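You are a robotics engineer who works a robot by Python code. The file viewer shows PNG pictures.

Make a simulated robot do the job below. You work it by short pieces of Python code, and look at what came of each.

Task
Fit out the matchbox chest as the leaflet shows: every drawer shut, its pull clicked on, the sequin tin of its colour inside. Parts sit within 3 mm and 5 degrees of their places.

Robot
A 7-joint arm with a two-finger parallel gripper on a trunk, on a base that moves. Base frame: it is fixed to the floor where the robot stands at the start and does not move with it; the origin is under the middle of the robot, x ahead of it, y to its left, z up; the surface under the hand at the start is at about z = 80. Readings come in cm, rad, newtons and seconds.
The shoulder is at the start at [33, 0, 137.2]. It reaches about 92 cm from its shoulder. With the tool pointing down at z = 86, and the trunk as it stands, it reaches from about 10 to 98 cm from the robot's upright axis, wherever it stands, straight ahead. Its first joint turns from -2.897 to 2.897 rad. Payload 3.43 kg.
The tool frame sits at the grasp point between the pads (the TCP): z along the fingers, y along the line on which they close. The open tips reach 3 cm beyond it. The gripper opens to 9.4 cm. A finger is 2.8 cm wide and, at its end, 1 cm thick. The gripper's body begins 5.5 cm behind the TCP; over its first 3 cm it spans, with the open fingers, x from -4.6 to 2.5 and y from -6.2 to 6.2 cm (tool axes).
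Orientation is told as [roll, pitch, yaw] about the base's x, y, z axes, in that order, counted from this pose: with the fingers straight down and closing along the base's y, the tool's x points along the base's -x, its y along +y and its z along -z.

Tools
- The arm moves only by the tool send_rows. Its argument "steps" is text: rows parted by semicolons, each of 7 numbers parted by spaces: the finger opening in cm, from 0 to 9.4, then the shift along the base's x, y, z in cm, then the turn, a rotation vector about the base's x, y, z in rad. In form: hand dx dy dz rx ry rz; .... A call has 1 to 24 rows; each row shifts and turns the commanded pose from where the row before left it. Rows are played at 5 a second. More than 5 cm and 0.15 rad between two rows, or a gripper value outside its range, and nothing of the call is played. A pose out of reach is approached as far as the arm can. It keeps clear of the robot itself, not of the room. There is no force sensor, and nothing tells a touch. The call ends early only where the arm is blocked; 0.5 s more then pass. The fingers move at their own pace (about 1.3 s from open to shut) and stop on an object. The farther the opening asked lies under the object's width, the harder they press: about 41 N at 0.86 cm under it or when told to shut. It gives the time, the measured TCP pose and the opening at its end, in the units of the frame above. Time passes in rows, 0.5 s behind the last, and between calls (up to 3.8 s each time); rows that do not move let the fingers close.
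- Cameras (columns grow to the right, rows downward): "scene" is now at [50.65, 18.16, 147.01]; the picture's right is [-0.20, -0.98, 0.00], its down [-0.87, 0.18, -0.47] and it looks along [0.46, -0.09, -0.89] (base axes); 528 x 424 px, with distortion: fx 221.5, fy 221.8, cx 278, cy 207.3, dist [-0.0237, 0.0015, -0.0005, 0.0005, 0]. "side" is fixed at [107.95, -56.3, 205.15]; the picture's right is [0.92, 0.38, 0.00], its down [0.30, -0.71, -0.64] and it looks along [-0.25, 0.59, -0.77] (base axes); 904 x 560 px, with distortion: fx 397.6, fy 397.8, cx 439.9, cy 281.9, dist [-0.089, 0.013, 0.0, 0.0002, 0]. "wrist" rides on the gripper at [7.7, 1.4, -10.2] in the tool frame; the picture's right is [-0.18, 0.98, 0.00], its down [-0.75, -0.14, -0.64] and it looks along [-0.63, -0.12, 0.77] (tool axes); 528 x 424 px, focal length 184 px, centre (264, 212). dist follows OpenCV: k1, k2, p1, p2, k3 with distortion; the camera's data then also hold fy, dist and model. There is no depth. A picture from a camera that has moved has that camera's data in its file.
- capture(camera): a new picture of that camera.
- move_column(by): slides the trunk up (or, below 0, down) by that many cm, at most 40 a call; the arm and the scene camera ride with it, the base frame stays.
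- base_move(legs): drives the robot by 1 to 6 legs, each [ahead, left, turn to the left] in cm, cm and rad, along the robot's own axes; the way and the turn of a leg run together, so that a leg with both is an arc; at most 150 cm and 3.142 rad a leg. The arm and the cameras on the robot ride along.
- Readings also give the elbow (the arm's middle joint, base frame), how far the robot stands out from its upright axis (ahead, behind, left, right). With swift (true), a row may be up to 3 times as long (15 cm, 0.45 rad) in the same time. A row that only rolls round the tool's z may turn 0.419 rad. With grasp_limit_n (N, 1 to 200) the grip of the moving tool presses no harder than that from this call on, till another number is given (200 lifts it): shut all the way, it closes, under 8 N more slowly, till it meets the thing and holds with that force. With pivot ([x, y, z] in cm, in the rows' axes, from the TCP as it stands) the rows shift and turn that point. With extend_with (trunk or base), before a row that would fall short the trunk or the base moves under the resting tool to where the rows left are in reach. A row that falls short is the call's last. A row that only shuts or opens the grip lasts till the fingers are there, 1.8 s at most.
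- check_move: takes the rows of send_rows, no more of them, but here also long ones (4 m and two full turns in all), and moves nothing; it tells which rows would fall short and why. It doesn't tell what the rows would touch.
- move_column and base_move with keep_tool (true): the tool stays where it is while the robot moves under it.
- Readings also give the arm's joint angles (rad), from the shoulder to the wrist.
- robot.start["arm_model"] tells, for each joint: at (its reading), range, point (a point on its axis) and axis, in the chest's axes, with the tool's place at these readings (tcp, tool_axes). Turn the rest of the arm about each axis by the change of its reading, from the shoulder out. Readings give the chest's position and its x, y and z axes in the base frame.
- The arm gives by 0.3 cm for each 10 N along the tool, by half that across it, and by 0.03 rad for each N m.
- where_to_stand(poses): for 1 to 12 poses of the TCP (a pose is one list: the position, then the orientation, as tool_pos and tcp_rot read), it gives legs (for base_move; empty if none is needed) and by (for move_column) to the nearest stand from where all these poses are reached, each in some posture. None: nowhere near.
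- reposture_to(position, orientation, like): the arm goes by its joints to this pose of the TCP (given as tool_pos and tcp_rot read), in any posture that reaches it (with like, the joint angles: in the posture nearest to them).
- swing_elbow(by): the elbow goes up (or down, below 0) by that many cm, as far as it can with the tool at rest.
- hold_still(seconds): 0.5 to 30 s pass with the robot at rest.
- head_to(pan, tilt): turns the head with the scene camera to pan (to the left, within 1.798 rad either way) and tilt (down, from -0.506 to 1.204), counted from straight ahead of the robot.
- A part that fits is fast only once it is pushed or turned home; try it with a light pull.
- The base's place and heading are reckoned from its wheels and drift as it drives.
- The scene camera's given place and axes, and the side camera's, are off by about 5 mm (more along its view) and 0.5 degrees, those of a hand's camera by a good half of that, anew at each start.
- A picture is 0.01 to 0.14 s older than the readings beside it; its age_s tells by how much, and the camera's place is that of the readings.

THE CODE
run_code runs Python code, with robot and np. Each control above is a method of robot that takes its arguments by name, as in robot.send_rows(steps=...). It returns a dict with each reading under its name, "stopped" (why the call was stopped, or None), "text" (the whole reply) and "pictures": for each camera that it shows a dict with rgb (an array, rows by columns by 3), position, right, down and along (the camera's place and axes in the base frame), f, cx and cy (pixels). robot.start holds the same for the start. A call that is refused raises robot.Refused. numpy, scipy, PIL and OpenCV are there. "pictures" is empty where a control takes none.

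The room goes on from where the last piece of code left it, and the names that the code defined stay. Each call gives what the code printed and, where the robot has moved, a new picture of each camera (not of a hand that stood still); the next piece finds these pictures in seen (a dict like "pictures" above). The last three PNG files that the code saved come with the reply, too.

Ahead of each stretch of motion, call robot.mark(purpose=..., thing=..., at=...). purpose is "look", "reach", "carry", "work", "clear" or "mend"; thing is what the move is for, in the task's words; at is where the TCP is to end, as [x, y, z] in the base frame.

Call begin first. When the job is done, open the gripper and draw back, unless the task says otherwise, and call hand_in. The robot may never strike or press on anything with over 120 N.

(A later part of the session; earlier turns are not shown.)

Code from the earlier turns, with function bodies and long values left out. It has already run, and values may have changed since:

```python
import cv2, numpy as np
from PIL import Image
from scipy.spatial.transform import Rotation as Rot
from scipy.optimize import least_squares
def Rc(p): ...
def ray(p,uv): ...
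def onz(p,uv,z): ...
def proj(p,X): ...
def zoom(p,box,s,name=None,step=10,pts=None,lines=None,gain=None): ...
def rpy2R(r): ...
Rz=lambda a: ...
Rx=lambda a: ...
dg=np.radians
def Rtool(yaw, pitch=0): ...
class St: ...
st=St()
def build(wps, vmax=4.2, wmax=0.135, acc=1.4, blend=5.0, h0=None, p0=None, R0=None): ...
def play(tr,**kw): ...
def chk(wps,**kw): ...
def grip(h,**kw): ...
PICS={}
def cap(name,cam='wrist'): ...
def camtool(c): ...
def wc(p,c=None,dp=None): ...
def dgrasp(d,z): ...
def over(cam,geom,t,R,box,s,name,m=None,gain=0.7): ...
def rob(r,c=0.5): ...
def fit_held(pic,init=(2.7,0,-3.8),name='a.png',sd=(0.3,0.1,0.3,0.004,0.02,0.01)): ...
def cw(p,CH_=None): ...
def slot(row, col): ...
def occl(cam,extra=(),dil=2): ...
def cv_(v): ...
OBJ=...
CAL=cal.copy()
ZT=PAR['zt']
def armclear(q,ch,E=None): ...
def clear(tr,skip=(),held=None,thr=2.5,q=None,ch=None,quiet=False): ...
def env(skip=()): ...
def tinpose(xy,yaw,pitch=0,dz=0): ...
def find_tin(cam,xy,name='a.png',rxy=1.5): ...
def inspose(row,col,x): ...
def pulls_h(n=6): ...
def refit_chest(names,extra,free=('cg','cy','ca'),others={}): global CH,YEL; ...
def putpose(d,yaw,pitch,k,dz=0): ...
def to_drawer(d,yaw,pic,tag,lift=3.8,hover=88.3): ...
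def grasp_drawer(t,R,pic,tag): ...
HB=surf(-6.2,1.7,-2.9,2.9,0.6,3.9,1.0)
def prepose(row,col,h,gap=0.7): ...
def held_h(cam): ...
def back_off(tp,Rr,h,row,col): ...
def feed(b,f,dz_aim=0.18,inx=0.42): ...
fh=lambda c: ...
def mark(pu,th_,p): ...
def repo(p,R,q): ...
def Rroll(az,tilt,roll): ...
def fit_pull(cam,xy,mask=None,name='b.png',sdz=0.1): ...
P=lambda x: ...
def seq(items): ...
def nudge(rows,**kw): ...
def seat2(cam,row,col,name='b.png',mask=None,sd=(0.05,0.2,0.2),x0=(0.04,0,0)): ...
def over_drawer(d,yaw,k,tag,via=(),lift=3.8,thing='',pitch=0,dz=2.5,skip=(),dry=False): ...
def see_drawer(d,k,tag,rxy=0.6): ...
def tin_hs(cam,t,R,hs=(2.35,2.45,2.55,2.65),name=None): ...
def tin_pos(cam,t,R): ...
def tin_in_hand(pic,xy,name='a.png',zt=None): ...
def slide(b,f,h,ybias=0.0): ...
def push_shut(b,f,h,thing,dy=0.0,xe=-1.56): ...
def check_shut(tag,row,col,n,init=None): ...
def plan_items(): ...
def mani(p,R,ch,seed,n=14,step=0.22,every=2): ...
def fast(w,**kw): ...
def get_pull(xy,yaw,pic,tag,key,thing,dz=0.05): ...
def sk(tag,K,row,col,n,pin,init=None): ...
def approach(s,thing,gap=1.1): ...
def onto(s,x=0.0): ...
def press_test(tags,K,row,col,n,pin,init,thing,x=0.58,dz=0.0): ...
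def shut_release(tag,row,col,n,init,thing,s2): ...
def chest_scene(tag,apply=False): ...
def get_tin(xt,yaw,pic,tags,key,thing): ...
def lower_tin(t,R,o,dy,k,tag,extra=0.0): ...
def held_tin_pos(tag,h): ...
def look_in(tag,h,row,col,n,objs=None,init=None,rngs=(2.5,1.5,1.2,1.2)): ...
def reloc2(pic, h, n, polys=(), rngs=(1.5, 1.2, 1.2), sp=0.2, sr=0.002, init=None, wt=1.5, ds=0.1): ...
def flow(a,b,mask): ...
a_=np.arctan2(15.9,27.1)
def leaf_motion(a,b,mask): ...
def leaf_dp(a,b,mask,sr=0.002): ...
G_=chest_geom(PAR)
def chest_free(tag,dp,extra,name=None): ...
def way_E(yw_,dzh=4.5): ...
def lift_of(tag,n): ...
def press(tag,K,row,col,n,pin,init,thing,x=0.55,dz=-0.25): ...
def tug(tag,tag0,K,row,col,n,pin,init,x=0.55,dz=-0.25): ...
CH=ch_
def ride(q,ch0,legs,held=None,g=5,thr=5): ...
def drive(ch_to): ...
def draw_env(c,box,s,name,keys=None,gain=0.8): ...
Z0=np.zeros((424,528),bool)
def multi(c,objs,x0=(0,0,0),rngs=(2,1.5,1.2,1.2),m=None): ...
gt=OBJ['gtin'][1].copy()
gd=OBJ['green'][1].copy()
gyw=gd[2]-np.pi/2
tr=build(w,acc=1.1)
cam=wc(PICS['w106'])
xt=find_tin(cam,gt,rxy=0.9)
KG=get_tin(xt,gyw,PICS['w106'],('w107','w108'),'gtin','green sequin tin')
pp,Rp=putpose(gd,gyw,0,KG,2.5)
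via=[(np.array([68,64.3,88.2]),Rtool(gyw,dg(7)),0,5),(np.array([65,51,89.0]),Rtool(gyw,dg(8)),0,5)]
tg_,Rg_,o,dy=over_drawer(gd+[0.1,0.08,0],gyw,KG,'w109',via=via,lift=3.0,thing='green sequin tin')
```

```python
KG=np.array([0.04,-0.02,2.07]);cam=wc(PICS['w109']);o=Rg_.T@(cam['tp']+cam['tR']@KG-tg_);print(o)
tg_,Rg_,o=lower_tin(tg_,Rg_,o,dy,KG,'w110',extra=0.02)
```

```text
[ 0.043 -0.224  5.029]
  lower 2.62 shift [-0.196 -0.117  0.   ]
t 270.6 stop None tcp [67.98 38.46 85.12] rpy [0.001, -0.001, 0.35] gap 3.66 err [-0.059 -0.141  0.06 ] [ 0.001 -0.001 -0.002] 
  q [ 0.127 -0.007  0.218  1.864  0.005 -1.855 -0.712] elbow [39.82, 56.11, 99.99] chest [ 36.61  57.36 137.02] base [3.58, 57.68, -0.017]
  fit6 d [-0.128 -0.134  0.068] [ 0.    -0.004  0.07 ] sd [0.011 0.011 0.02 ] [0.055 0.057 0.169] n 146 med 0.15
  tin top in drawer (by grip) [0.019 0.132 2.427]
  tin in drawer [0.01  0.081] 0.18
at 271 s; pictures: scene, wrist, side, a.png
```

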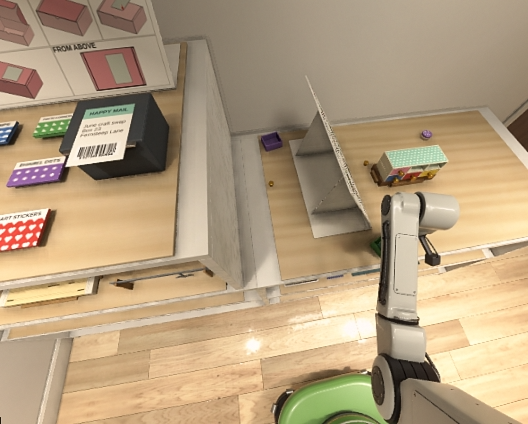

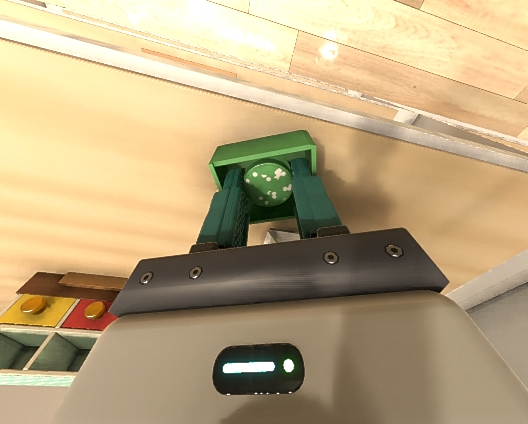

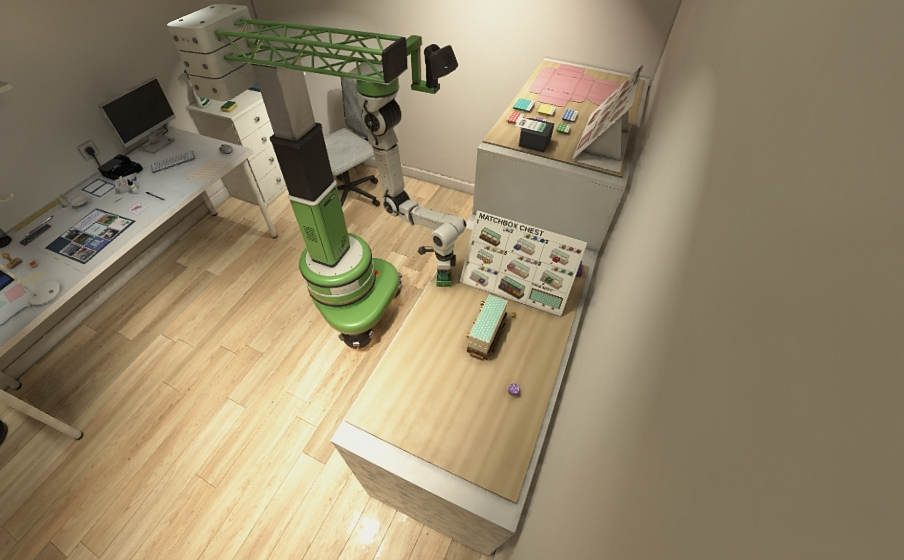

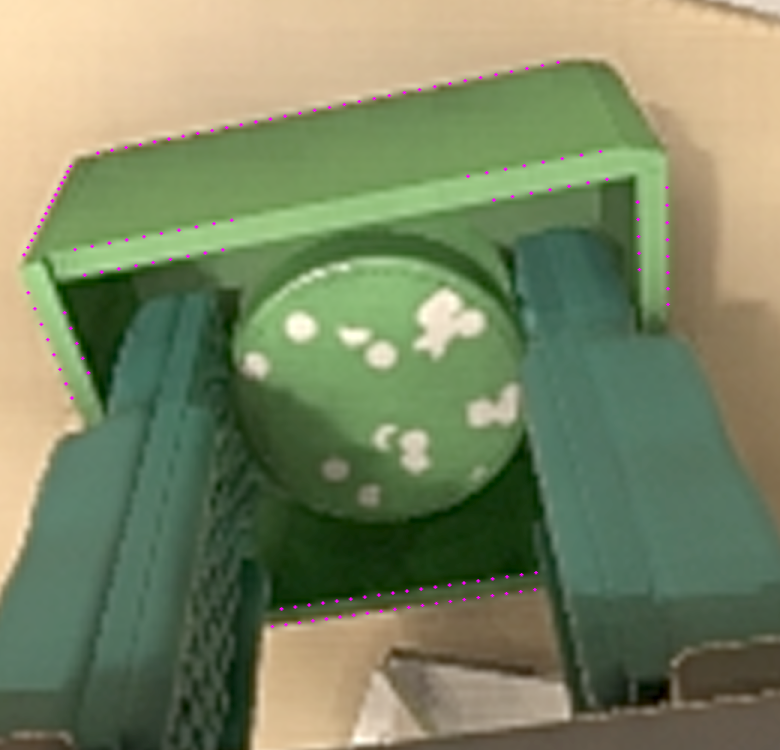

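```python
gd=np.r_[tg_[:2],np.arctan2(Rg_[1,0],Rg_[0,0])];OBJ['green']=('d',gd.copy())
w=[(st.p+[0,0,3.4],st.R,4.05,1.0),(dgrasp(gd,88.2),Rtool(gd[2]),7.4),(dgrasp(gd,84.5),Rtool(gd[2]),6.7,0)];chk(w,acc=1.2);clear(build(w),thr=4)
cam=wc(PICS['w109']);draw_env(cam,(200,170,340,260),7,'a.png',keys=('leaflet','leafbase'))
print(cw([-15.8,18.2,0]),onz(cam,[266.7,212.3],ZT))
```

```text
17 rows; every row is in reach
  my ik [ 0.22  0.05  0.2   1.78 -0.01 -1.83 -2.35] 0.0 elbow [ 42.  55. 100.] lowest 100
  rows 16 ik err 0.0 margin 0.05 q [ 0.22  0.05  0.2   1.78 -0.01 -1.83 -2.35] elbow [ 42.  55. 100.] | near: fing-green -0.8@0, fing-table 0.9@15, fing-leaflet 1.5@15, fing-leafbase 2.0@15, body-leaflet 2.2@15, arm-leaflet 5.8@0
[73.747 39.824 80.64 ] [74.658 39.748 80.64 ]
at 271 s; pictures: scene, wrist, side, a.png
```

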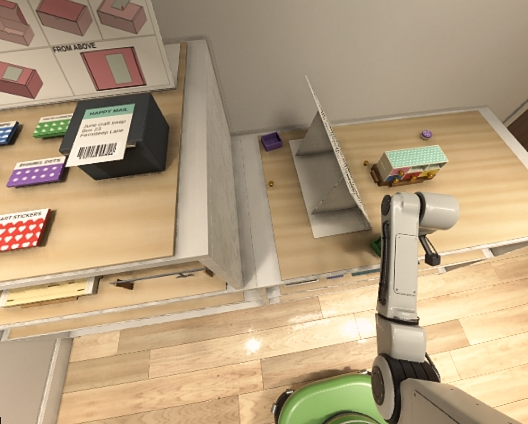

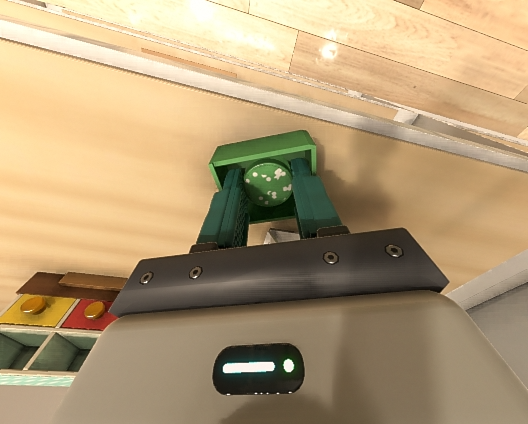

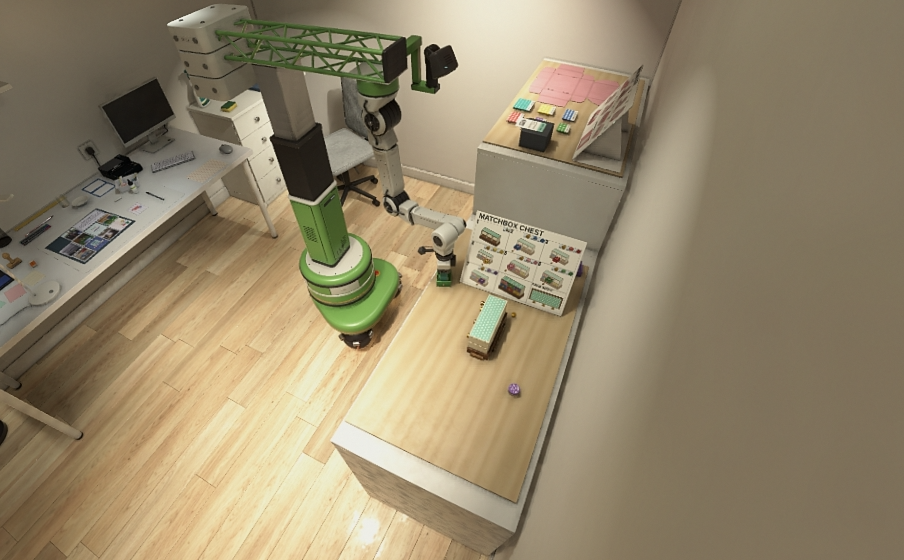

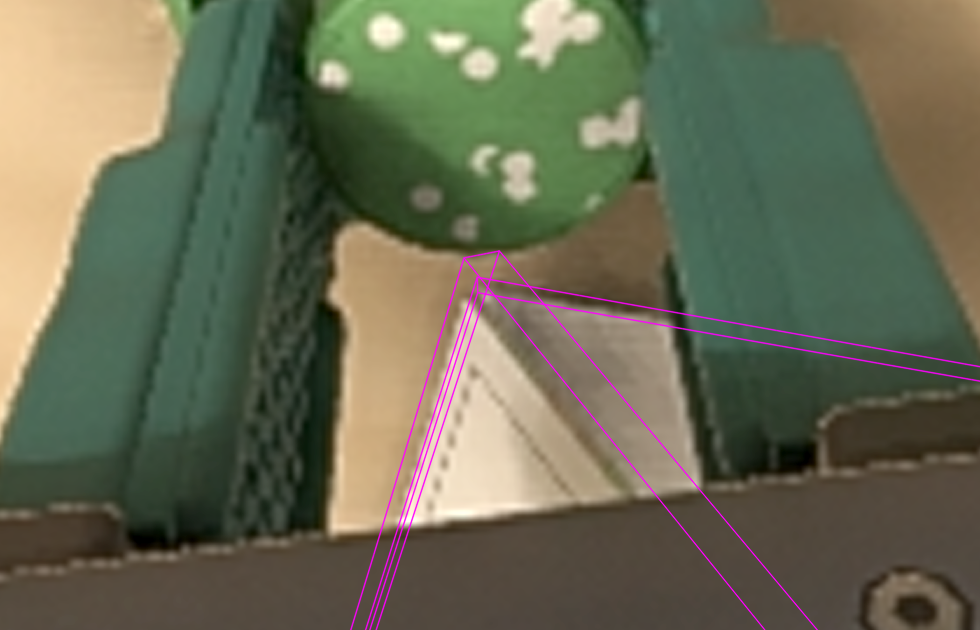

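```python
mark('clear','green sequin tin',st.p+[0,0,3.4])
grip(4.05);cap('w111')
mark('reach','green drawer',dgrasp(gd,84.5))
tg_,Rg_=to_drawer(gd,gd[2],PICS['w111'],'w112',lift=3.4,hover=88.1)
print(tg_,np.degrees(np.arctan2(Rg_[1,0],Rg_[0,0])))
```

```text
t 271.5 stop None tcp [68.09 38.49 85.06] rpy [0.001, -0.003, 0.35] gap 4.06 err [ 0.051 -0.111  0.   ] [ 0.002 -0.002 -0.002] 
  q [ 0.127 -0.009  0.218  1.862  0.005 -1.854 -0.712] elbow [39.82, 56.11, 99.99] chest [ 36.61  57.36 137.01] base [3.59, 57.68, -0.017]
t 275.5 stop None tcp [68.92 35.85 88.17] rpy [-0.001, 0.002, 1.923] gap 7.32 err [-0.046 -0.276  0.07 ] [-0.002 -0.002 -0.001] 
  q [ 0.208  0.07   0.202  1.871 -0.016 -1.937 -2.353] elbow [42.41, 55.31, 100.55] chest [ 36.61  57.36 137.01] base [3.59, 57.68, -0.017]
fit [68.001 38.487  1.922 80.64   6.773  5.769  2.969] n 227 med 0.15 p80 0.29
  yaw deg 110.12
  fit6 d [ 0.023 -0.003 -0.047] [-0.001  0.    -0.007] sd [0.014 0.007 0.022] [0.057 0.055 0.158] n 281 med 0.13
  tin in drawer [-0.015  0.077] 0.28
[67.996 38.509 80.593] 110.11346178558775
at 276 s; pictures: scene, wrist, side, a.png
```

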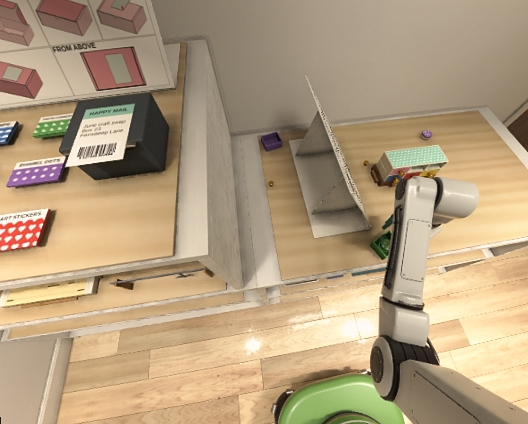

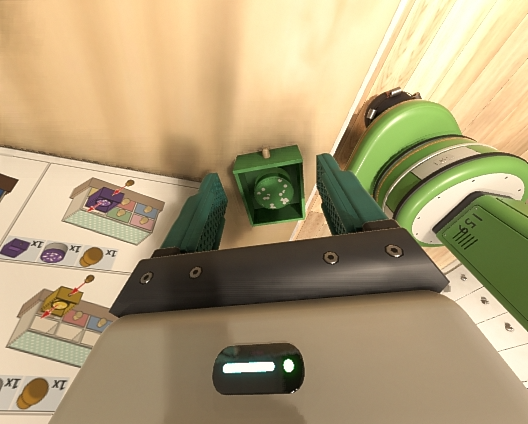

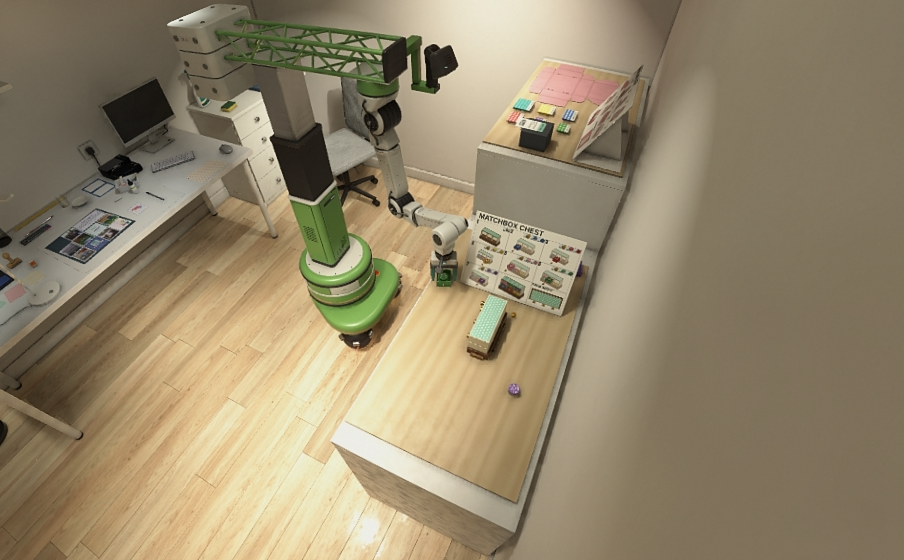

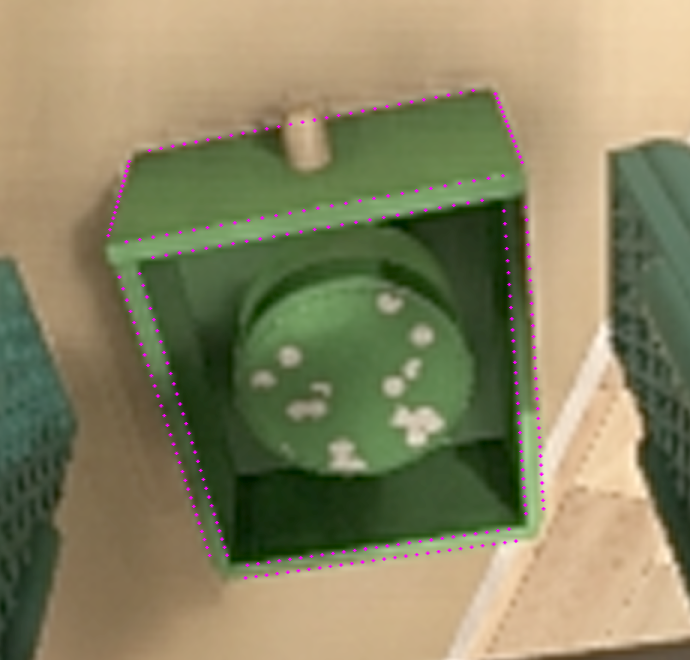

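```python
hg=grasp_drawer(tg_,Rg_,PICS['w112'],'w113');OBJ.pop('green');held_tin_pos('w113',hg)
env0=env
def env(skip=()):
    E=env0(skip)
    for i,(r_,c_) in enumerate([(0,0),(0,1),(0,2),(1,0),(1,1),(1,2)][:NP]):
        y,z=slot(r_,c_)
        if 'pull%d'%i not in skip: E['pull%d'%i]=(cw([-0.78,y,z+1.615]),Rz(CH[2]),np.array([.78,.87,.87]))
    return E
NP=4
pp,Rp=prepose(1,1,hg[0],gap=0.8);pp=pp+[0,0,0.1];print(pp,st.p)
w=[(st.p+[0,-0.3,3.2],st.R,0,2),(np.array([72,27,90.6]),Rtool(dg(55)),0,5),(pp+cv_([-3.2,0.3,0.1]),Rtool(CH[2]+dg(4)),0,2.5),(pp,Rp,0)]
tr=build(w,vmax=3.6,acc=1.0);clear(tr,held=HB,thr=3);chk(w+[(*inspose(1,1,-1.5),0,0)],acc=1.0)
```

```text
t 277.0 stop None tcp [68.76 36.29 84.41] rpy [0.001, 0.0, 1.923] gap 6.7 err [-0.114 -0.076 -0.005] [-0.     0.001 -0.002] 
  q [ 0.204  0.042  0.197  1.787 -0.009 -1.827 -2.342] elbow [41.49, 55.25, 100.38] chest [ 36.61  57.36 137.01] base [3.59, 57.68, -0.017]
  fit6 d [-0.046 -0.072  0.124] [ 0.013 -0.226 -0.018] sd [0.017 0.011 0.023] [0.209 0.228 0.179] n 191 med 0.12
  held [ 2.454 -0.072 -3.726] [ 0.013 -0.226 -0.018] back bottom [ 5.84  -0.073 -3.713] front bottom [-0.933 -0.071 -3.74 ]
t 278.0 stop None tcp [68.85 36.24 84.42] rpy [0.001, 0.0, 1.923] gap 5.78 err [-0.024 -0.126  0.005] [-0.     0.001 -0.002] 
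  q [ 0.204  0.042  0.197  1.787 -0.009 -1.829 -2.342] elbow [41.49, 55.25, 100.38] chest [ 36.61  57.36 137.01] base [3.58, 57.68, -0.017]
  fit6 d [ 0.038 -0.015 -0.077] [ 0.032 -0.119  0.119] sd [0.021 0.012 0.029] [0.216 0.24  0.225] n 151 med 0.15
  held [ 2.642 -0.015 -3.804] [ 0.032 -0.119  0.119] back bottom [ 6.028 -0.008 -3.797] front bottom [-0.745 -0.022 -3.811]
  tin in drawer [-0.022  0.075] 0.13
[81.552 21.109 91.354] [68.874 36.366 84.415]
  rows 20 ik err 0.0 margin 0.07 q [ 0.37  0.67  0.37  1.11 -0.23 -1.74 -0.64] elbow [ 60.  47. 110.] | near: held-table 0.5@0, held-chest 0.6@19, fing-table 1.4@0, held-pull1 1.4@19, held-pull3 2.3@17, body-leaflet 2.3@0, held-leaflet 2.4@3, held-pull0 2.7@17, held-pull2 2.9@19, arm-leaflet 6.6@0
22 rows; every row is in reach
  my ik [ 0.42  0.82  0.27  0.81 -0.2  -1.6  -0.55] 0.0 elbow [ 63.  44. 114.] lowest 100
at 278 s; pictures: scene, wrist, side, b.png
```

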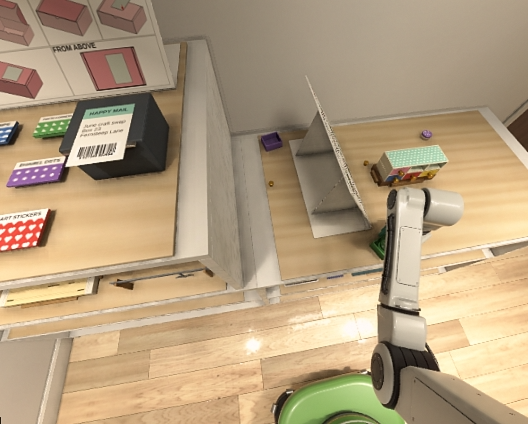

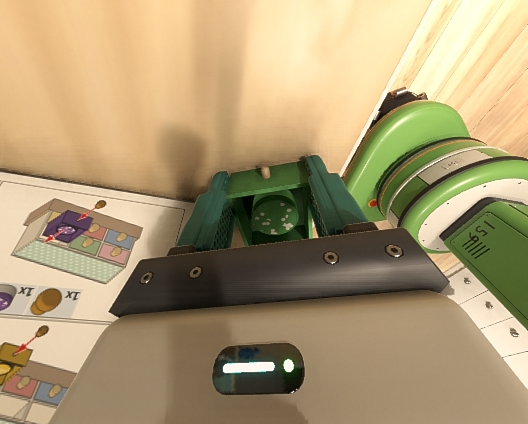

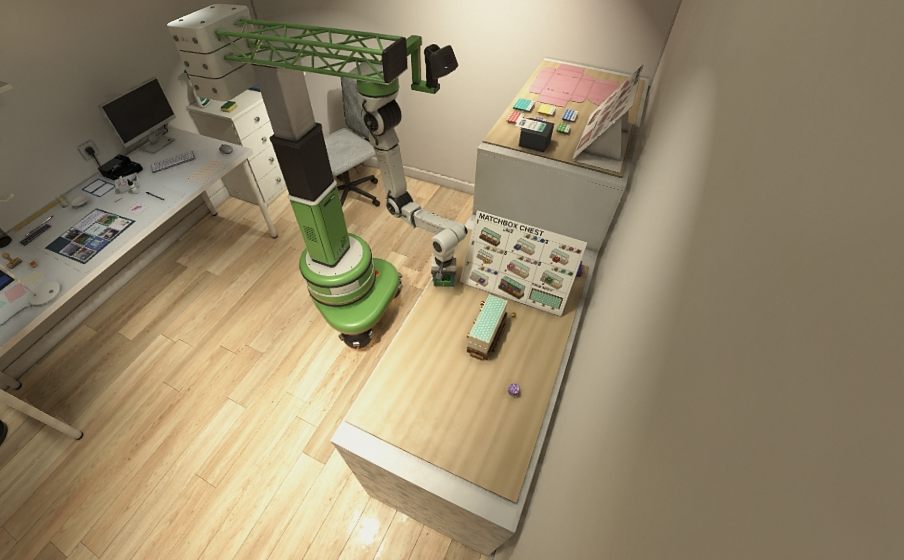

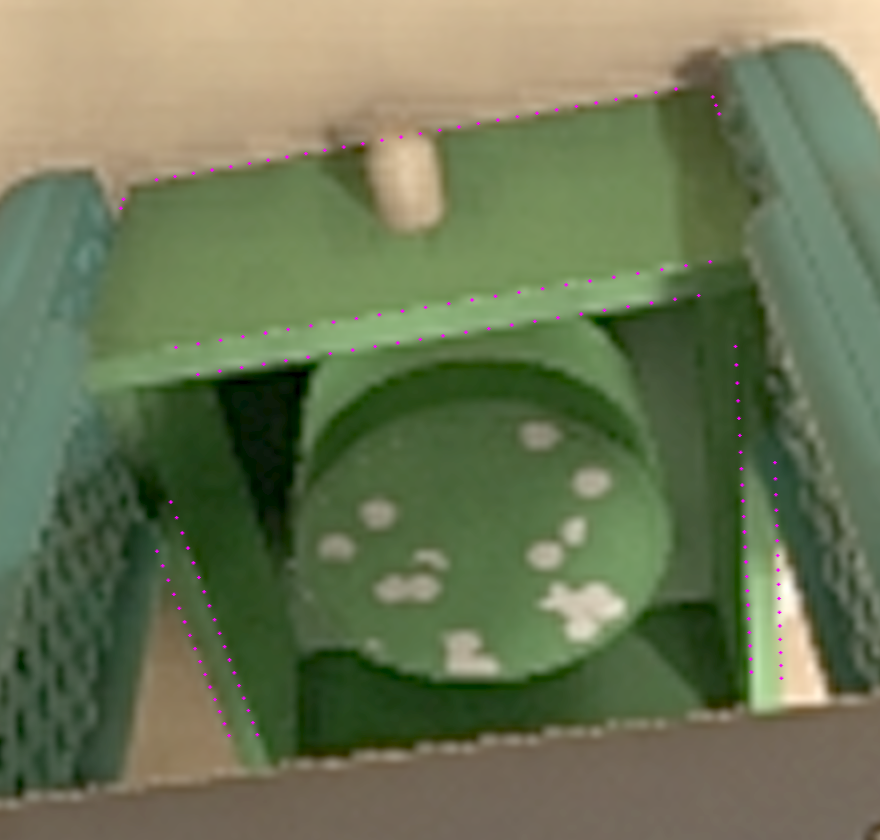

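```python
ch0=CH.copy();o0={k:(t,p.copy()) for k,(t,p) in OBJ.items()}
refit_chest(['w105','w109','w110','w111'],lambda c:pulls_h(4),free=());print(CH-ch0)
pp,Rp=prepose(1,1,hg[0],gap=0.85);pp=pp+[0,0,0.05]
w=[(st.p+[0,-0.3,3.2],st.R,0,2),(np.array([72,27,90.6]),Rtool(dg(55)),0,5),(pp+cv_([-3.2,0.3,0.1]),Rtool(CH[2]+dg(4)),0,2.5),(pp,Rp,0)]
tr=build(w,vmax=3.6,acc=1.0);clear(tr,held=HB,thr=2)
mark('carry','green drawer',inspose(1,1,-1.75)[0]);play(tr)
cap('w114');hg=fit_held(PICS['w114'],hg[0],name=None);held_tin_pos('w114',hg)
cam=wc(PICS['w114']);over(cam,G_,np.r_[CH[:2],ZT],Rz(CH[2]),(150,170,400,270),4.4,'a.png',Z0,gain=0.7);zoom(cam,(220,200,330,255),10,'b.png',gain=0.7,step=5);zoom(cam,(325,185,385,240),12,'c.png',gain=0.7,step=5);
```

```text
{}
cal [-0.529 -0.45   0.671  0.    -0.003 -0.   ] [0. 0. 0. 0. 0. 0.]
{'chest': (array([88.33 , 20.607]), np.float64(-3.62))}
{'w105': [-0.05, -0.06, -0.07], 'w109': [0.1, -0.14, 0.13], 'w110': [-0.03, 0.12, 0.02], 'w111': [-0.02, 0.07, 0.04]}
w105 chest 673 0.21; w109 chest 365 0.35; w110 chest 343 0.25; w111 chest 340 0.26; 
  map moved [-0.04 -0.05] 0.01
[-0.035 -0.054  0.   ]
  rows 20 ik err 0.0 margin 0.07 q [ 0.37  0.67  0.37  1.11 -0.23 -1.74 -0.64] elbow [ 60.  47. 110.] | near: held-table 0.5@0, held-chest 0.7@19, held-pull1 1.4@19, fing-table 1.4@0
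t 283.0 stop None tcp [81.37 21.   91.4 ] rpy [0.004, 0.0, -0.059] gap 5.76 err [-0.096 -0.057  0.096] [ 0.004 -0.     0.004] 
  q [ 0.323  0.684  0.443  1.093 -0.276 -1.724 -0.677] elbow [60.57, 47.21, 110.51] chest [ 36.62  57.35 137.01] base [3.59, 57.68, -0.017]
  fit6 d [-0.005  0.007  0.004] [-0.011 -0.151  0.231] sd [0.021 0.012 0.029] [0.217 0.244 0.23 ] n 144 med 0.14
  held [ 2.636 -0.008 -3.8  ] [-0.011 -0.151  0.231] back bottom [ 6.023  0.006 -3.791] front bottom [-0.75  -0.022 -3.809]
  tin in drawer [-0.012  0.089] 0.14
at 283 s; pictures: scene, wrist, side, a.png, b.png, c.png
```

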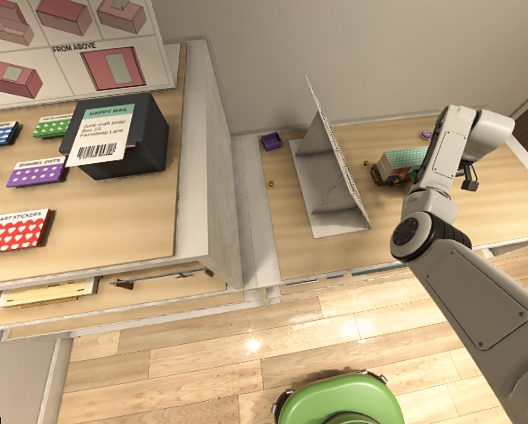

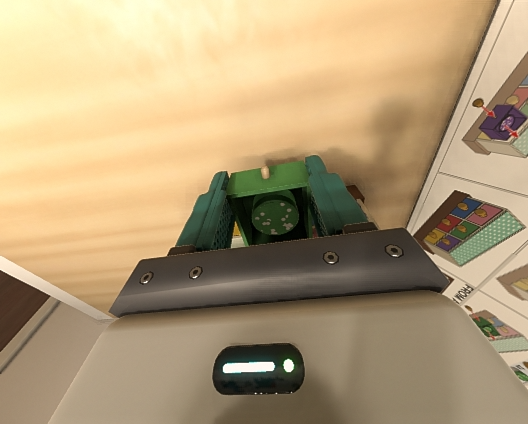

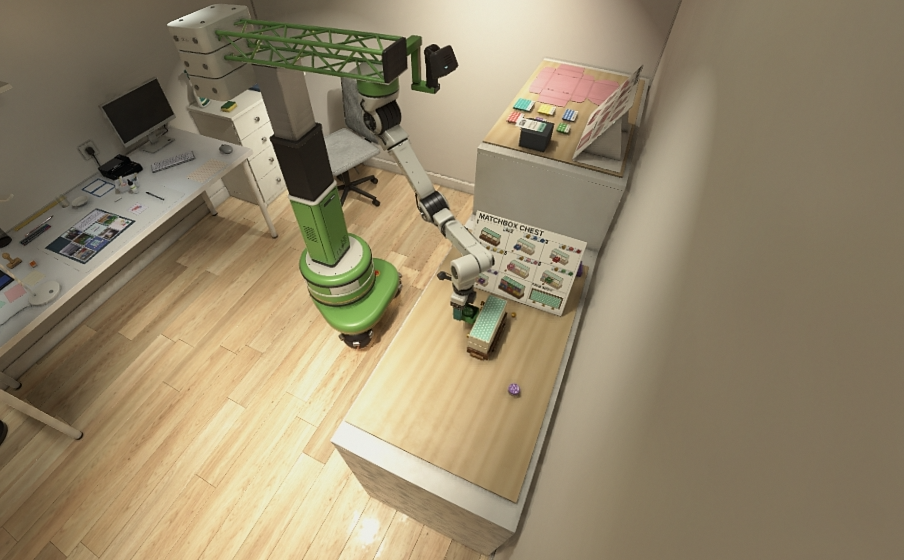

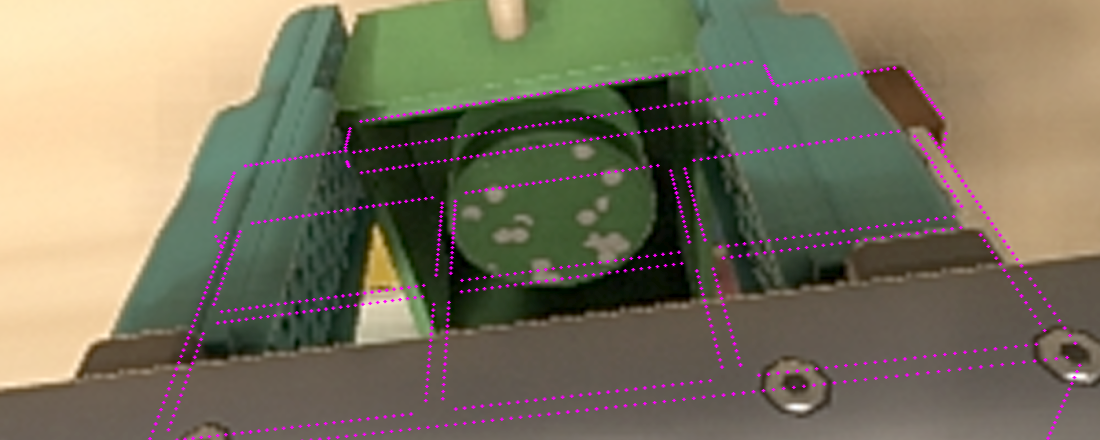

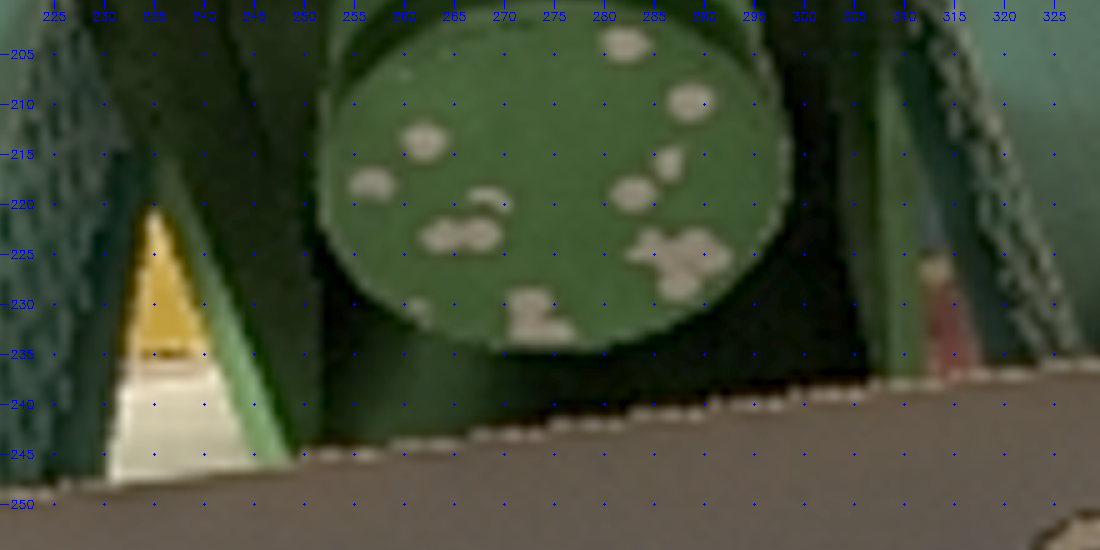

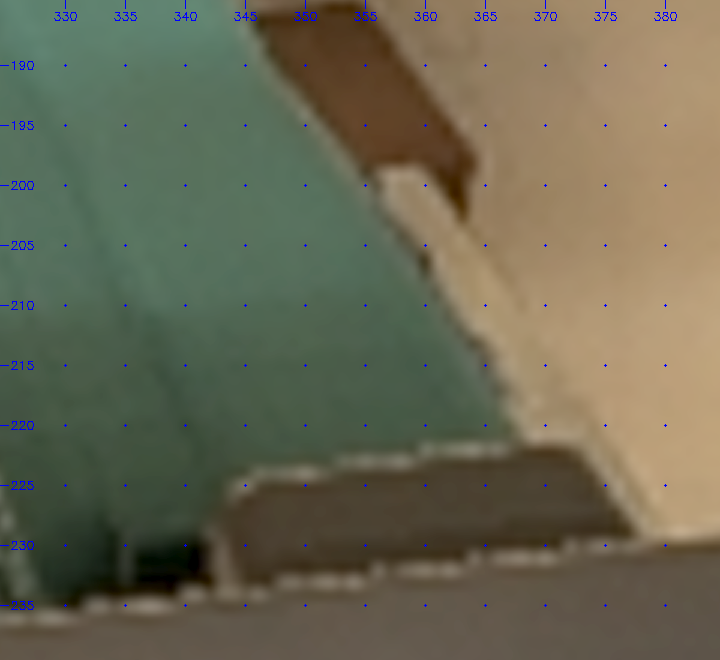

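```python
WIN=[[(311,229),(313,229),(314,237),(311,237)],[(233,234),(240,234),(241,238),(233,238)],[(312,224),(314,224),(314,228),(312,228)],[(348,183),(356,183),(366,197),(364,203),(357,200)]]
tp,Rr=reloc2(PICS['w114'],hg,4,WIN,rngs=(2,1.5,1.2),wt=1.0);b,f=back_off(tp,Rr,hg,1,1)
cam=wc(PICS['w114']);over(cam,G_,np.r_[CH[:2],ZT],Rz(CH[2]),(220,175,390,255),6.5,'a.png',Z0,gain=0.7)
# leaflet as a second witness; poses in chest axes
def camC(tag,tp,R):
    t=camtool(CAL);q=dict(t);q['position']=tp+R@t['position']
    for k in('right','down','along'): q[k]=R@t[k]
    q['rgb']=PICS[tag]['rgb'];q['tp']=tp;q['tR']=R;q['gap']=PICS[tag]['gap'];return q
PO={'w92':([-6.609,6.139,10.523],[0.061,0.328,0.394]),'w93':([-5.543,6.359,10.756],[0.121,0.379,-0.017]),'w99':([-5.847,6.199,9.245],[-0.035,-44.862,0.386]),'w100':([-4.713,6.351,9.359],[-0.087,-44.826,0.475]),'w104':([-3.34,6.329,9.5],[-0.181,-44.674,0.675]),'w103':([-4.158,6.327,9.444],[-0.17,-44.835,0.753])}
PO={k:(np.array(a),rpy2R(np.radians(b_))) for k,(a,b_) in PO.items()};PO['w114']=(tp,Rr)
def plane(v):
    R=Rz(v[2])@Rx(-a_+v[1]);return np.array([5.4,26.15,13.55])+R@[0,-0.3+v[0],0],R
UU,VV=np.meshgrid(np.arange(-21,21,0.08),np.arange(-16,4,0.08))
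def rect(cam,v):
    o,R=plane(v);X=o+UU.reshape(-1,1)*R[:,0]+VV.reshape(-1,1)*R[:,2];ok=((X-cam['position'])@cam['along']>3);uv=proj(cam,X).astype(np.float32);uv[~ok]=-5
    mx,my=uv[:,0].reshape(UU.shape),uv[:,1].reshape(UU.shape);m=(~occl(cam,dil=3)).astype(np.uint8);m[:2]=0;m[:,-2:]=0
    return cv2.remap(cam['rgb'],mx,my,cv2.INTER_CUBIC),cv2.remap(m,mx,my,cv2.INTER_NEAREST)
Image.fromarray(np.vstack([np.hstack([(lambda r:r[0]*r[1][...,None])(rect(camC(n,*PO[n]),[0,0,0]))[::-1] for n in ns]) for ns in(('w92','w114'),('w100','w104'))])).save('b.png')
```

```text
reloc2 [-0.001  0.031  0.079] [ 0.038  0.004 -0.001] sd [0.076 0.039 0.075] 35 0.11 win [-0.3  0.4  0.4  0.8  0.6  0.5  0.5  0.4  0.3  0.2  0.1  0.   1.1  0.8  0.6  0.5  0.6 -0.6 -0.6 -0.5 -0.5 -0.7  0.5 -0.1 -0.1 -0.6 -0.5 -0.2  0.1  0.  -0.
 -0.1 -0.2 -0.3 -0.3 -0.4 -0.1 -0.2 -0.2 -0.2  0.2  0.2  0.3  0.4  0.3  0.4  0.4  0.2  0.1 -0.1 -0.1 -0.1 -0.   0.  -0.  -0.  -0.1 -0.  -0.1 -0.2 -0.1 -0.1
 -0.1 -0.1 -0.1 -0.1 -0.1 -0.1 -0.1 -0.1 -0.1 -0.1 -0.1 -0.1 -0.1 -0.1 -0.1 -0.1 -0.1  0.   0.1  0.2  0.2 -0.8]
  tcp in chest [-7.024 -0.01  10.689] rpy [0.211 0.128 0.218]
  back [-1.01   0.033  0.263] front [-7.782 -0.02   0.26 ]
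at 283 s; pictures: a.png, b.png
```

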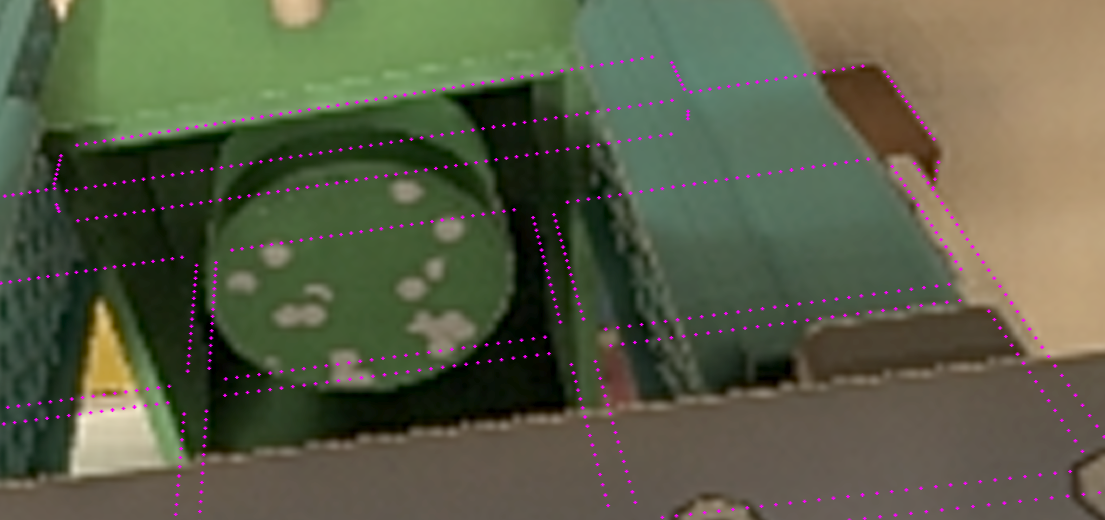

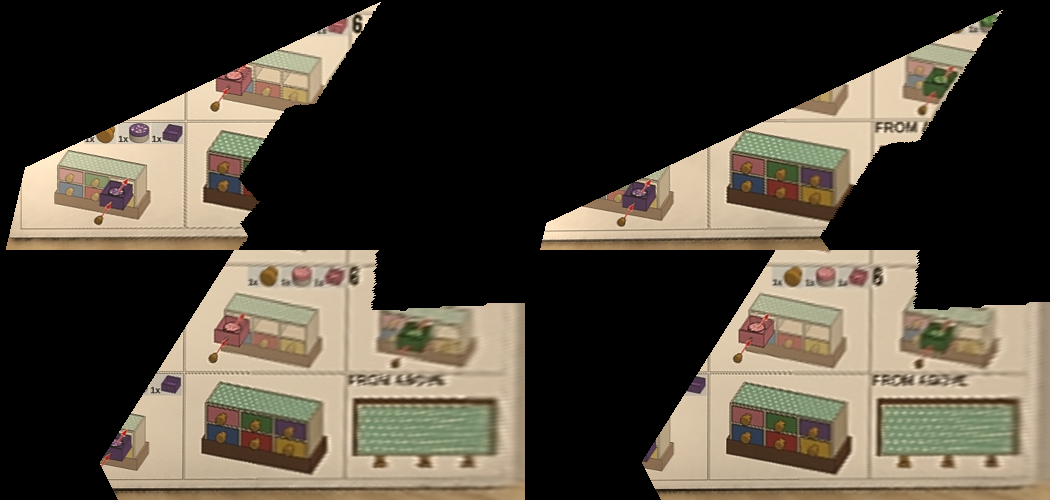

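```python
def match(a,b,ca,cb,v):
    (ia,ma),(ib,mb)=rect(ca,v),rect(cb,v)
    def nz(i,m):
        g=cv2.cvtColor(i,cv2.COLOR_RGB2GRAY).astype(np.float32);g=cv2.GaussianBlur(g,(0,0),1.3);bg=cv2.GaussianBlur(g*m,(0,0),14)/(cv2.GaussianBlur(m.astype(np.float32),(0,0),14)+1e-3);return np.clip(128+110*(g/(bg+1)-1),0,255).astype(np.uint8)
    ga,gb=nz(ia,ma),nz(ib,mb);m=cv2.erode(ma&mb,np.ones((19,19),np.uint8));m[:14]=0
    p=cv2.goodFeaturesToTrack(ga,120,0.08,9,mask=m,blockSize=9)
    if p is None: return None
    q,ok,_=cv2.calcOpticalFlowPyrLK(ga,gb,p,None,winSize=(21,21),maxLevel=1);p2,ok2,_=cv2.calcOpticalFlowPyrLK(gb,ga,q,None,winSize=(21,21),maxLevel=1)
    k=(ok.ravel()>0)&(ok2.ravel()>0)&(np.linalg.norm((p-p2)[:,0],axis=1)<0.3);o,R=plane(v)
    X=lambda p:o+(-21+0.08*p[k,0,0:1])*R[:,0]+(-16+0.08*p[k,0,1:2])*R[:,2]
    return proj(ca,X(p)),proj(cb,X(q))
def bundle(PO,new,pairs,sds):
    ns=list(PO);x=np.zeros(6+6*len(ns))
    def cams(x):
        C={}
        for i,n in enumerate(ns):
            d=x[6+6*i:12+6*i];tp=PO[n][0]+d[:3];R=Rot.from_rotvec(d[3:]).as_matrix()@PO[n][1]
            if n in new: tp=Rz(x[5])@tp+[x[3],x[4],0];R=Rz(x[5])@R
            C[n]=camC(n,tp,R)
        return C
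    sd=np.r_[[0.5,0.03,0.03,0.15,0.15,0.015],np.concatenate([sds[n] for n in ns])]
    def hit(c,uv,v):
        o,R=plane(v);n=R[:,1];d=np.c_[(uv[:,0]-c['cx'])/c['f'],(uv[:,1]-c['cy'])/c.get('fy',c['f']),np.ones(len(uv))]@Rc(c);return c['position']+d*(((o-c['position'])@n)/(d@n))[:,None]
    for it in range(3):
        C=cams(x);M={pr:match(*pr,C[pr[0]],C[pr[1]],x[:3]) for pr in pairs};M={k:v for k,v in M.items() if v is not None and len(v[0])>3}
        def f(x):
            C=cams(x);return np.concatenate([rob((proj(C[b],hit(C[a],ua,x[:3]))-ub).ravel(),0.4)/0.5 for (a,b),(ua,ub) in M.items()]+[x/sd])
        s=least_squares(f,x,x_scale=sd);x=s.x
    C=cams(x);cov=np.sqrt(np.diag(np.linalg.inv(s.jac.T@s.jac)))
    print({k:(len(v[0]),round(float(np.median(np.abs(proj(C[k[1]],hit(C[k[0]],v[0],x[:3]))-v[1]))),2)) for k,v in M.items()});print('plane',x[0],np.degrees(x[1:3]),'chest move',x[3:5],np.degrees(x[5]))
    out={}
    for i,n in enumerate(ns):
        d=x[6+6*i:12+6*i];out[n]=(PO[n][0]+d[:3],Rot.from_rotvec(d[3:]).as_matrix()@PO[n][1]);print(' ',n,d[:3],np.degrees(d[3:]),'sd',cov[6+6*i:9+6*i])
    return out
c_=camC('w92',*PO['w92']);print(np.abs(proj(c_,c_['position']+ray(c_,[500,50])*10)-[500,50]).max(),c_.get('dist'))
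sds={n:[0.025]*3+[0.002]*3 for n in PO};sds['w114']=[0.2]*3+[0.004]*3
out=bundle(PO,('w103','w104','w114'),[('w92','w93'),('w92','w99'),('w93','w100'),('w99','w100'),('w100','w103'),('w100','w104'),('w93','w104'),('w92','w114'),('w93','w114'),('w114','w99'),('w114','w103'),('w114','w104')],sds)
back_off(*out['w114'],hg,1,1);
```

```text
269.9119780670406 None
{('w92', 'w93'): (31, 0.03), ('w92', 'w99'): (20, 0.05), ('w93', 'w100'): (23, 0.05), ('w99', 'w100'): (93, 0.04), ('w100', 'w103'): (99, 0.04), ('w100', 'w104'): (91, 0.04), ('w93', 'w104'): (16, 0.08), ('w92', 'w114'): (10, 0.05), ('w93', 'w114'): (14, 0.03), ('w114', 'w99'): (37, 0.06), ('w114', 'w103'): (32, 0.04), ('w114', 'w104'): (30, 0.06)}
plane 0.26779142984778254 [0.345 0.601] chest move [-0.022  0.039] -0.2771451349703459
  w92 [-0.009 -0.004  0.001] [ 0.008 -0.015  0.053] sd [0.02  0.019 0.022]
  w93 [ 0.006  0.002 -0.001] [-0.022 -0.03  -0.009] sd [0.02  0.019 0.022]
  w99 [ 0.001  0.001 -0.007] [-0.042 -0.002 -0.028] sd [0.018 0.019 0.019]
  w100 [ 0.002 -0.002 -0.002] [ 0.001  0.023 -0.017] sd [0.017 0.018 0.016]
  w104 [ 0.003 -0.002  0.006] [ 0.022 -0.003  0.016] sd [0.02  0.021 0.019]
  w103 [-0.005  0.002  0.005] [ 0.035 -0.004  0.027] sd [0.02  0.021 0.019]
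  w114 [ 0.088  0.07  -0.054] [-0.008  0.141 -0.2  ] sd [0.053 0.062 0.076]
  back [-0.931  0.082  0.194] front [-7.704  0.052  0.208]
at 283 s; pictures: none, as the robot has not moved
```

```python
b=np.array([-0.96,0.045,0.22]);f=np.array([-7.73,0.0,0.22]);feed(b,f,dz_aim=0.17,inx=0.45)
cap('w115');h2=fit_held(PICS['w115'],hg[0],name=None)
tp,Rr=reloc2(PICS['w115'],h2,4,[[(349,178),(358,177),(369,190),(368,199),(359,196)]],rngs=(2,1.5,1.2),wt=1.0,init=PICS['w114']['dp']);b,f=back_off(tp,Rr,h2,1,1)
cam=wc(PICS['w115']);over(cam,G_,np.r_[CH[:2],ZT],Rz(CH[2]),(220,165,400,255),6,'a.png',Z0,gain=0.7);zoom(cam,(220,200,330,255),10,'b.png',gain=0.7,step=5)
PO['w114']=out['w114'];PO['w115']=(tp,Rr);sds['w115']=[0.3]*3+[0.004]*3
out=bundle(PO,('w103','w104','w114','w115'),[('w92','w93'),('w92','w99'),('w93','w100'),('w99','w100'),('w100','w103'),('w100','w104'),('w93','w104'),('w92','w114'),('w93','w114'),('w114','w99'),('w114','w103'),('w114','w104'),('w114','w115'),('w115','w104'),('w93','w115')],sds)
back_off(*out['w114'],hg,1,1);back_off(*out['w115'],h2,1,1);
```

```text
dy -0.006 dz -0.05 yaw -0.38
t 284.1 stop None tcp [82.69 20.83 91.31] rpy [0.001, 0.003, -0.069] gap 5.76 err [-0.183 -0.132  0.056] [0.001 0.003 0.001] 
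  q [ 0.33   0.717  0.431  1.028 -0.281 -1.698 -0.648] elbow [61.19, 46.53, 111.58] chest [ 36.62  57.34 137.01] base [3.58, 57.68, -0.017]
  fit6 d [-0.012 -0.    -0.002] [0.004 0.272 0.156] sd [0.021 0.012 0.029] [0.216 0.244 0.226] n 147 med 0.16
  held [ 2.624 -0.008 -3.802] [0.004 0.272 0.156] back bottom [ 6.01   0.001 -3.818] front bottom [-0.762 -0.017 -3.786]
  reloc2 [-0.085  0.15  -0.011] [0.063 0.037 0.011] sd [0.103 0.06  0.128] 72 0.13 win [-0.2 -0.2 -0.2 -0.1 -0.1 -0.1 -0.1 -0.1 -0.1 -0.1 -0.1 -0.  -0.  -0.1 -0.1 -0.1  0.4  0.3  0.3  0.4  0.3  0.3  0.2  0.1  0.1  0.1  0.   0.1  0.1  0.1  0.2
  0.1  0.1  0.1 -0.  -0.1 -0.2 -0.2 -0.1 -0.1 -0.1 -0.1 -0.1 -0.1 -0.1 -0.  -0.  -0.1 -0.1 -0.1 -0.1 -0.1 -0.1 -0.2 -0.1 -0.1 -0.1 -0.1 -0.1 -0.1 -0.  -0.
  0.1  0.2  0.3  0.4  0.7 -0.3 -0.1]
  tcp in chest [-5.774  0.097 10.672] rpy [ 0.214  0.2   -0.289]
  back [0.223 0.082 0.212] front [-6.55   0.098  0.268]
{('w92', 'w93'): (31, 0.03), ('w92', 'w99'): (20, 0.05), ('w93', 'w100'): (23, 0.05), ('w99', 'w100'): (95, 0.04), ('w100', 'w103'): (102, 0.04), ('w100', 'w104'): (94, 0.04), ('w93', 'w104'): (16, 0.07), ('w92', 'w114'): (10, 0.05), ('w93', 'w114'): (14, 0.03), ('w114', 'w99'): (37, 0.06), ('w114', 'w103'): (32, 0.04), ('w114', 'w104'): (30, 0.05), ('w114', 'w115'): (36, 0.04), ('w115', 'w104'): (37, 0.05), ('w93', 'w115'): (13, 0.04)}
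plane 0.2649876967884049 [0.337 0.581] chest move [-0.023  0.037] -0.27985317086988465
  w92 [-0.009 -0.004  0.001] [ 0.007 -0.013  0.054] sd [0.02  0.019 0.022]
  w93 [ 0.007  0.002 -0.002] [-0.024 -0.031 -0.007] sd [0.019 0.019 0.022]
  w99 [ 0.001  0.001 -0.007] [-0.042  0.001 -0.029] sd [0.018 0.019 0.019]
  w100 [ 0.002 -0.002 -0.003] [ 0.002  0.02  -0.019] sd [0.017 0.018 0.016]
  w104 [ 0.004 -0.003  0.006] [ 0.024 -0.005  0.023] sd [0.02  0.021 0.019]
  w103 [-0.005  0.003  0.005] [ 0.035 -0.005  0.027] sd [0.02  0.021 0.019]
  w114 [-0.003  0.01  -0.003] [-0.008 -0.011 -0.014] sd [0.049 0.059 0.071]
  w115 [ 0.068  0.053 -0.003] [ 0.003  0.161 -0.208] sd [0.054 0.063 0.08 ]
  back [-0.933  0.09   0.192] front [-7.706  0.062  0.205]
  back [0.28  0.113 0.193] front [-6.492  0.154  0.268]
at 284 s; pictures: scene, wrist, side, a.png, b.png
```

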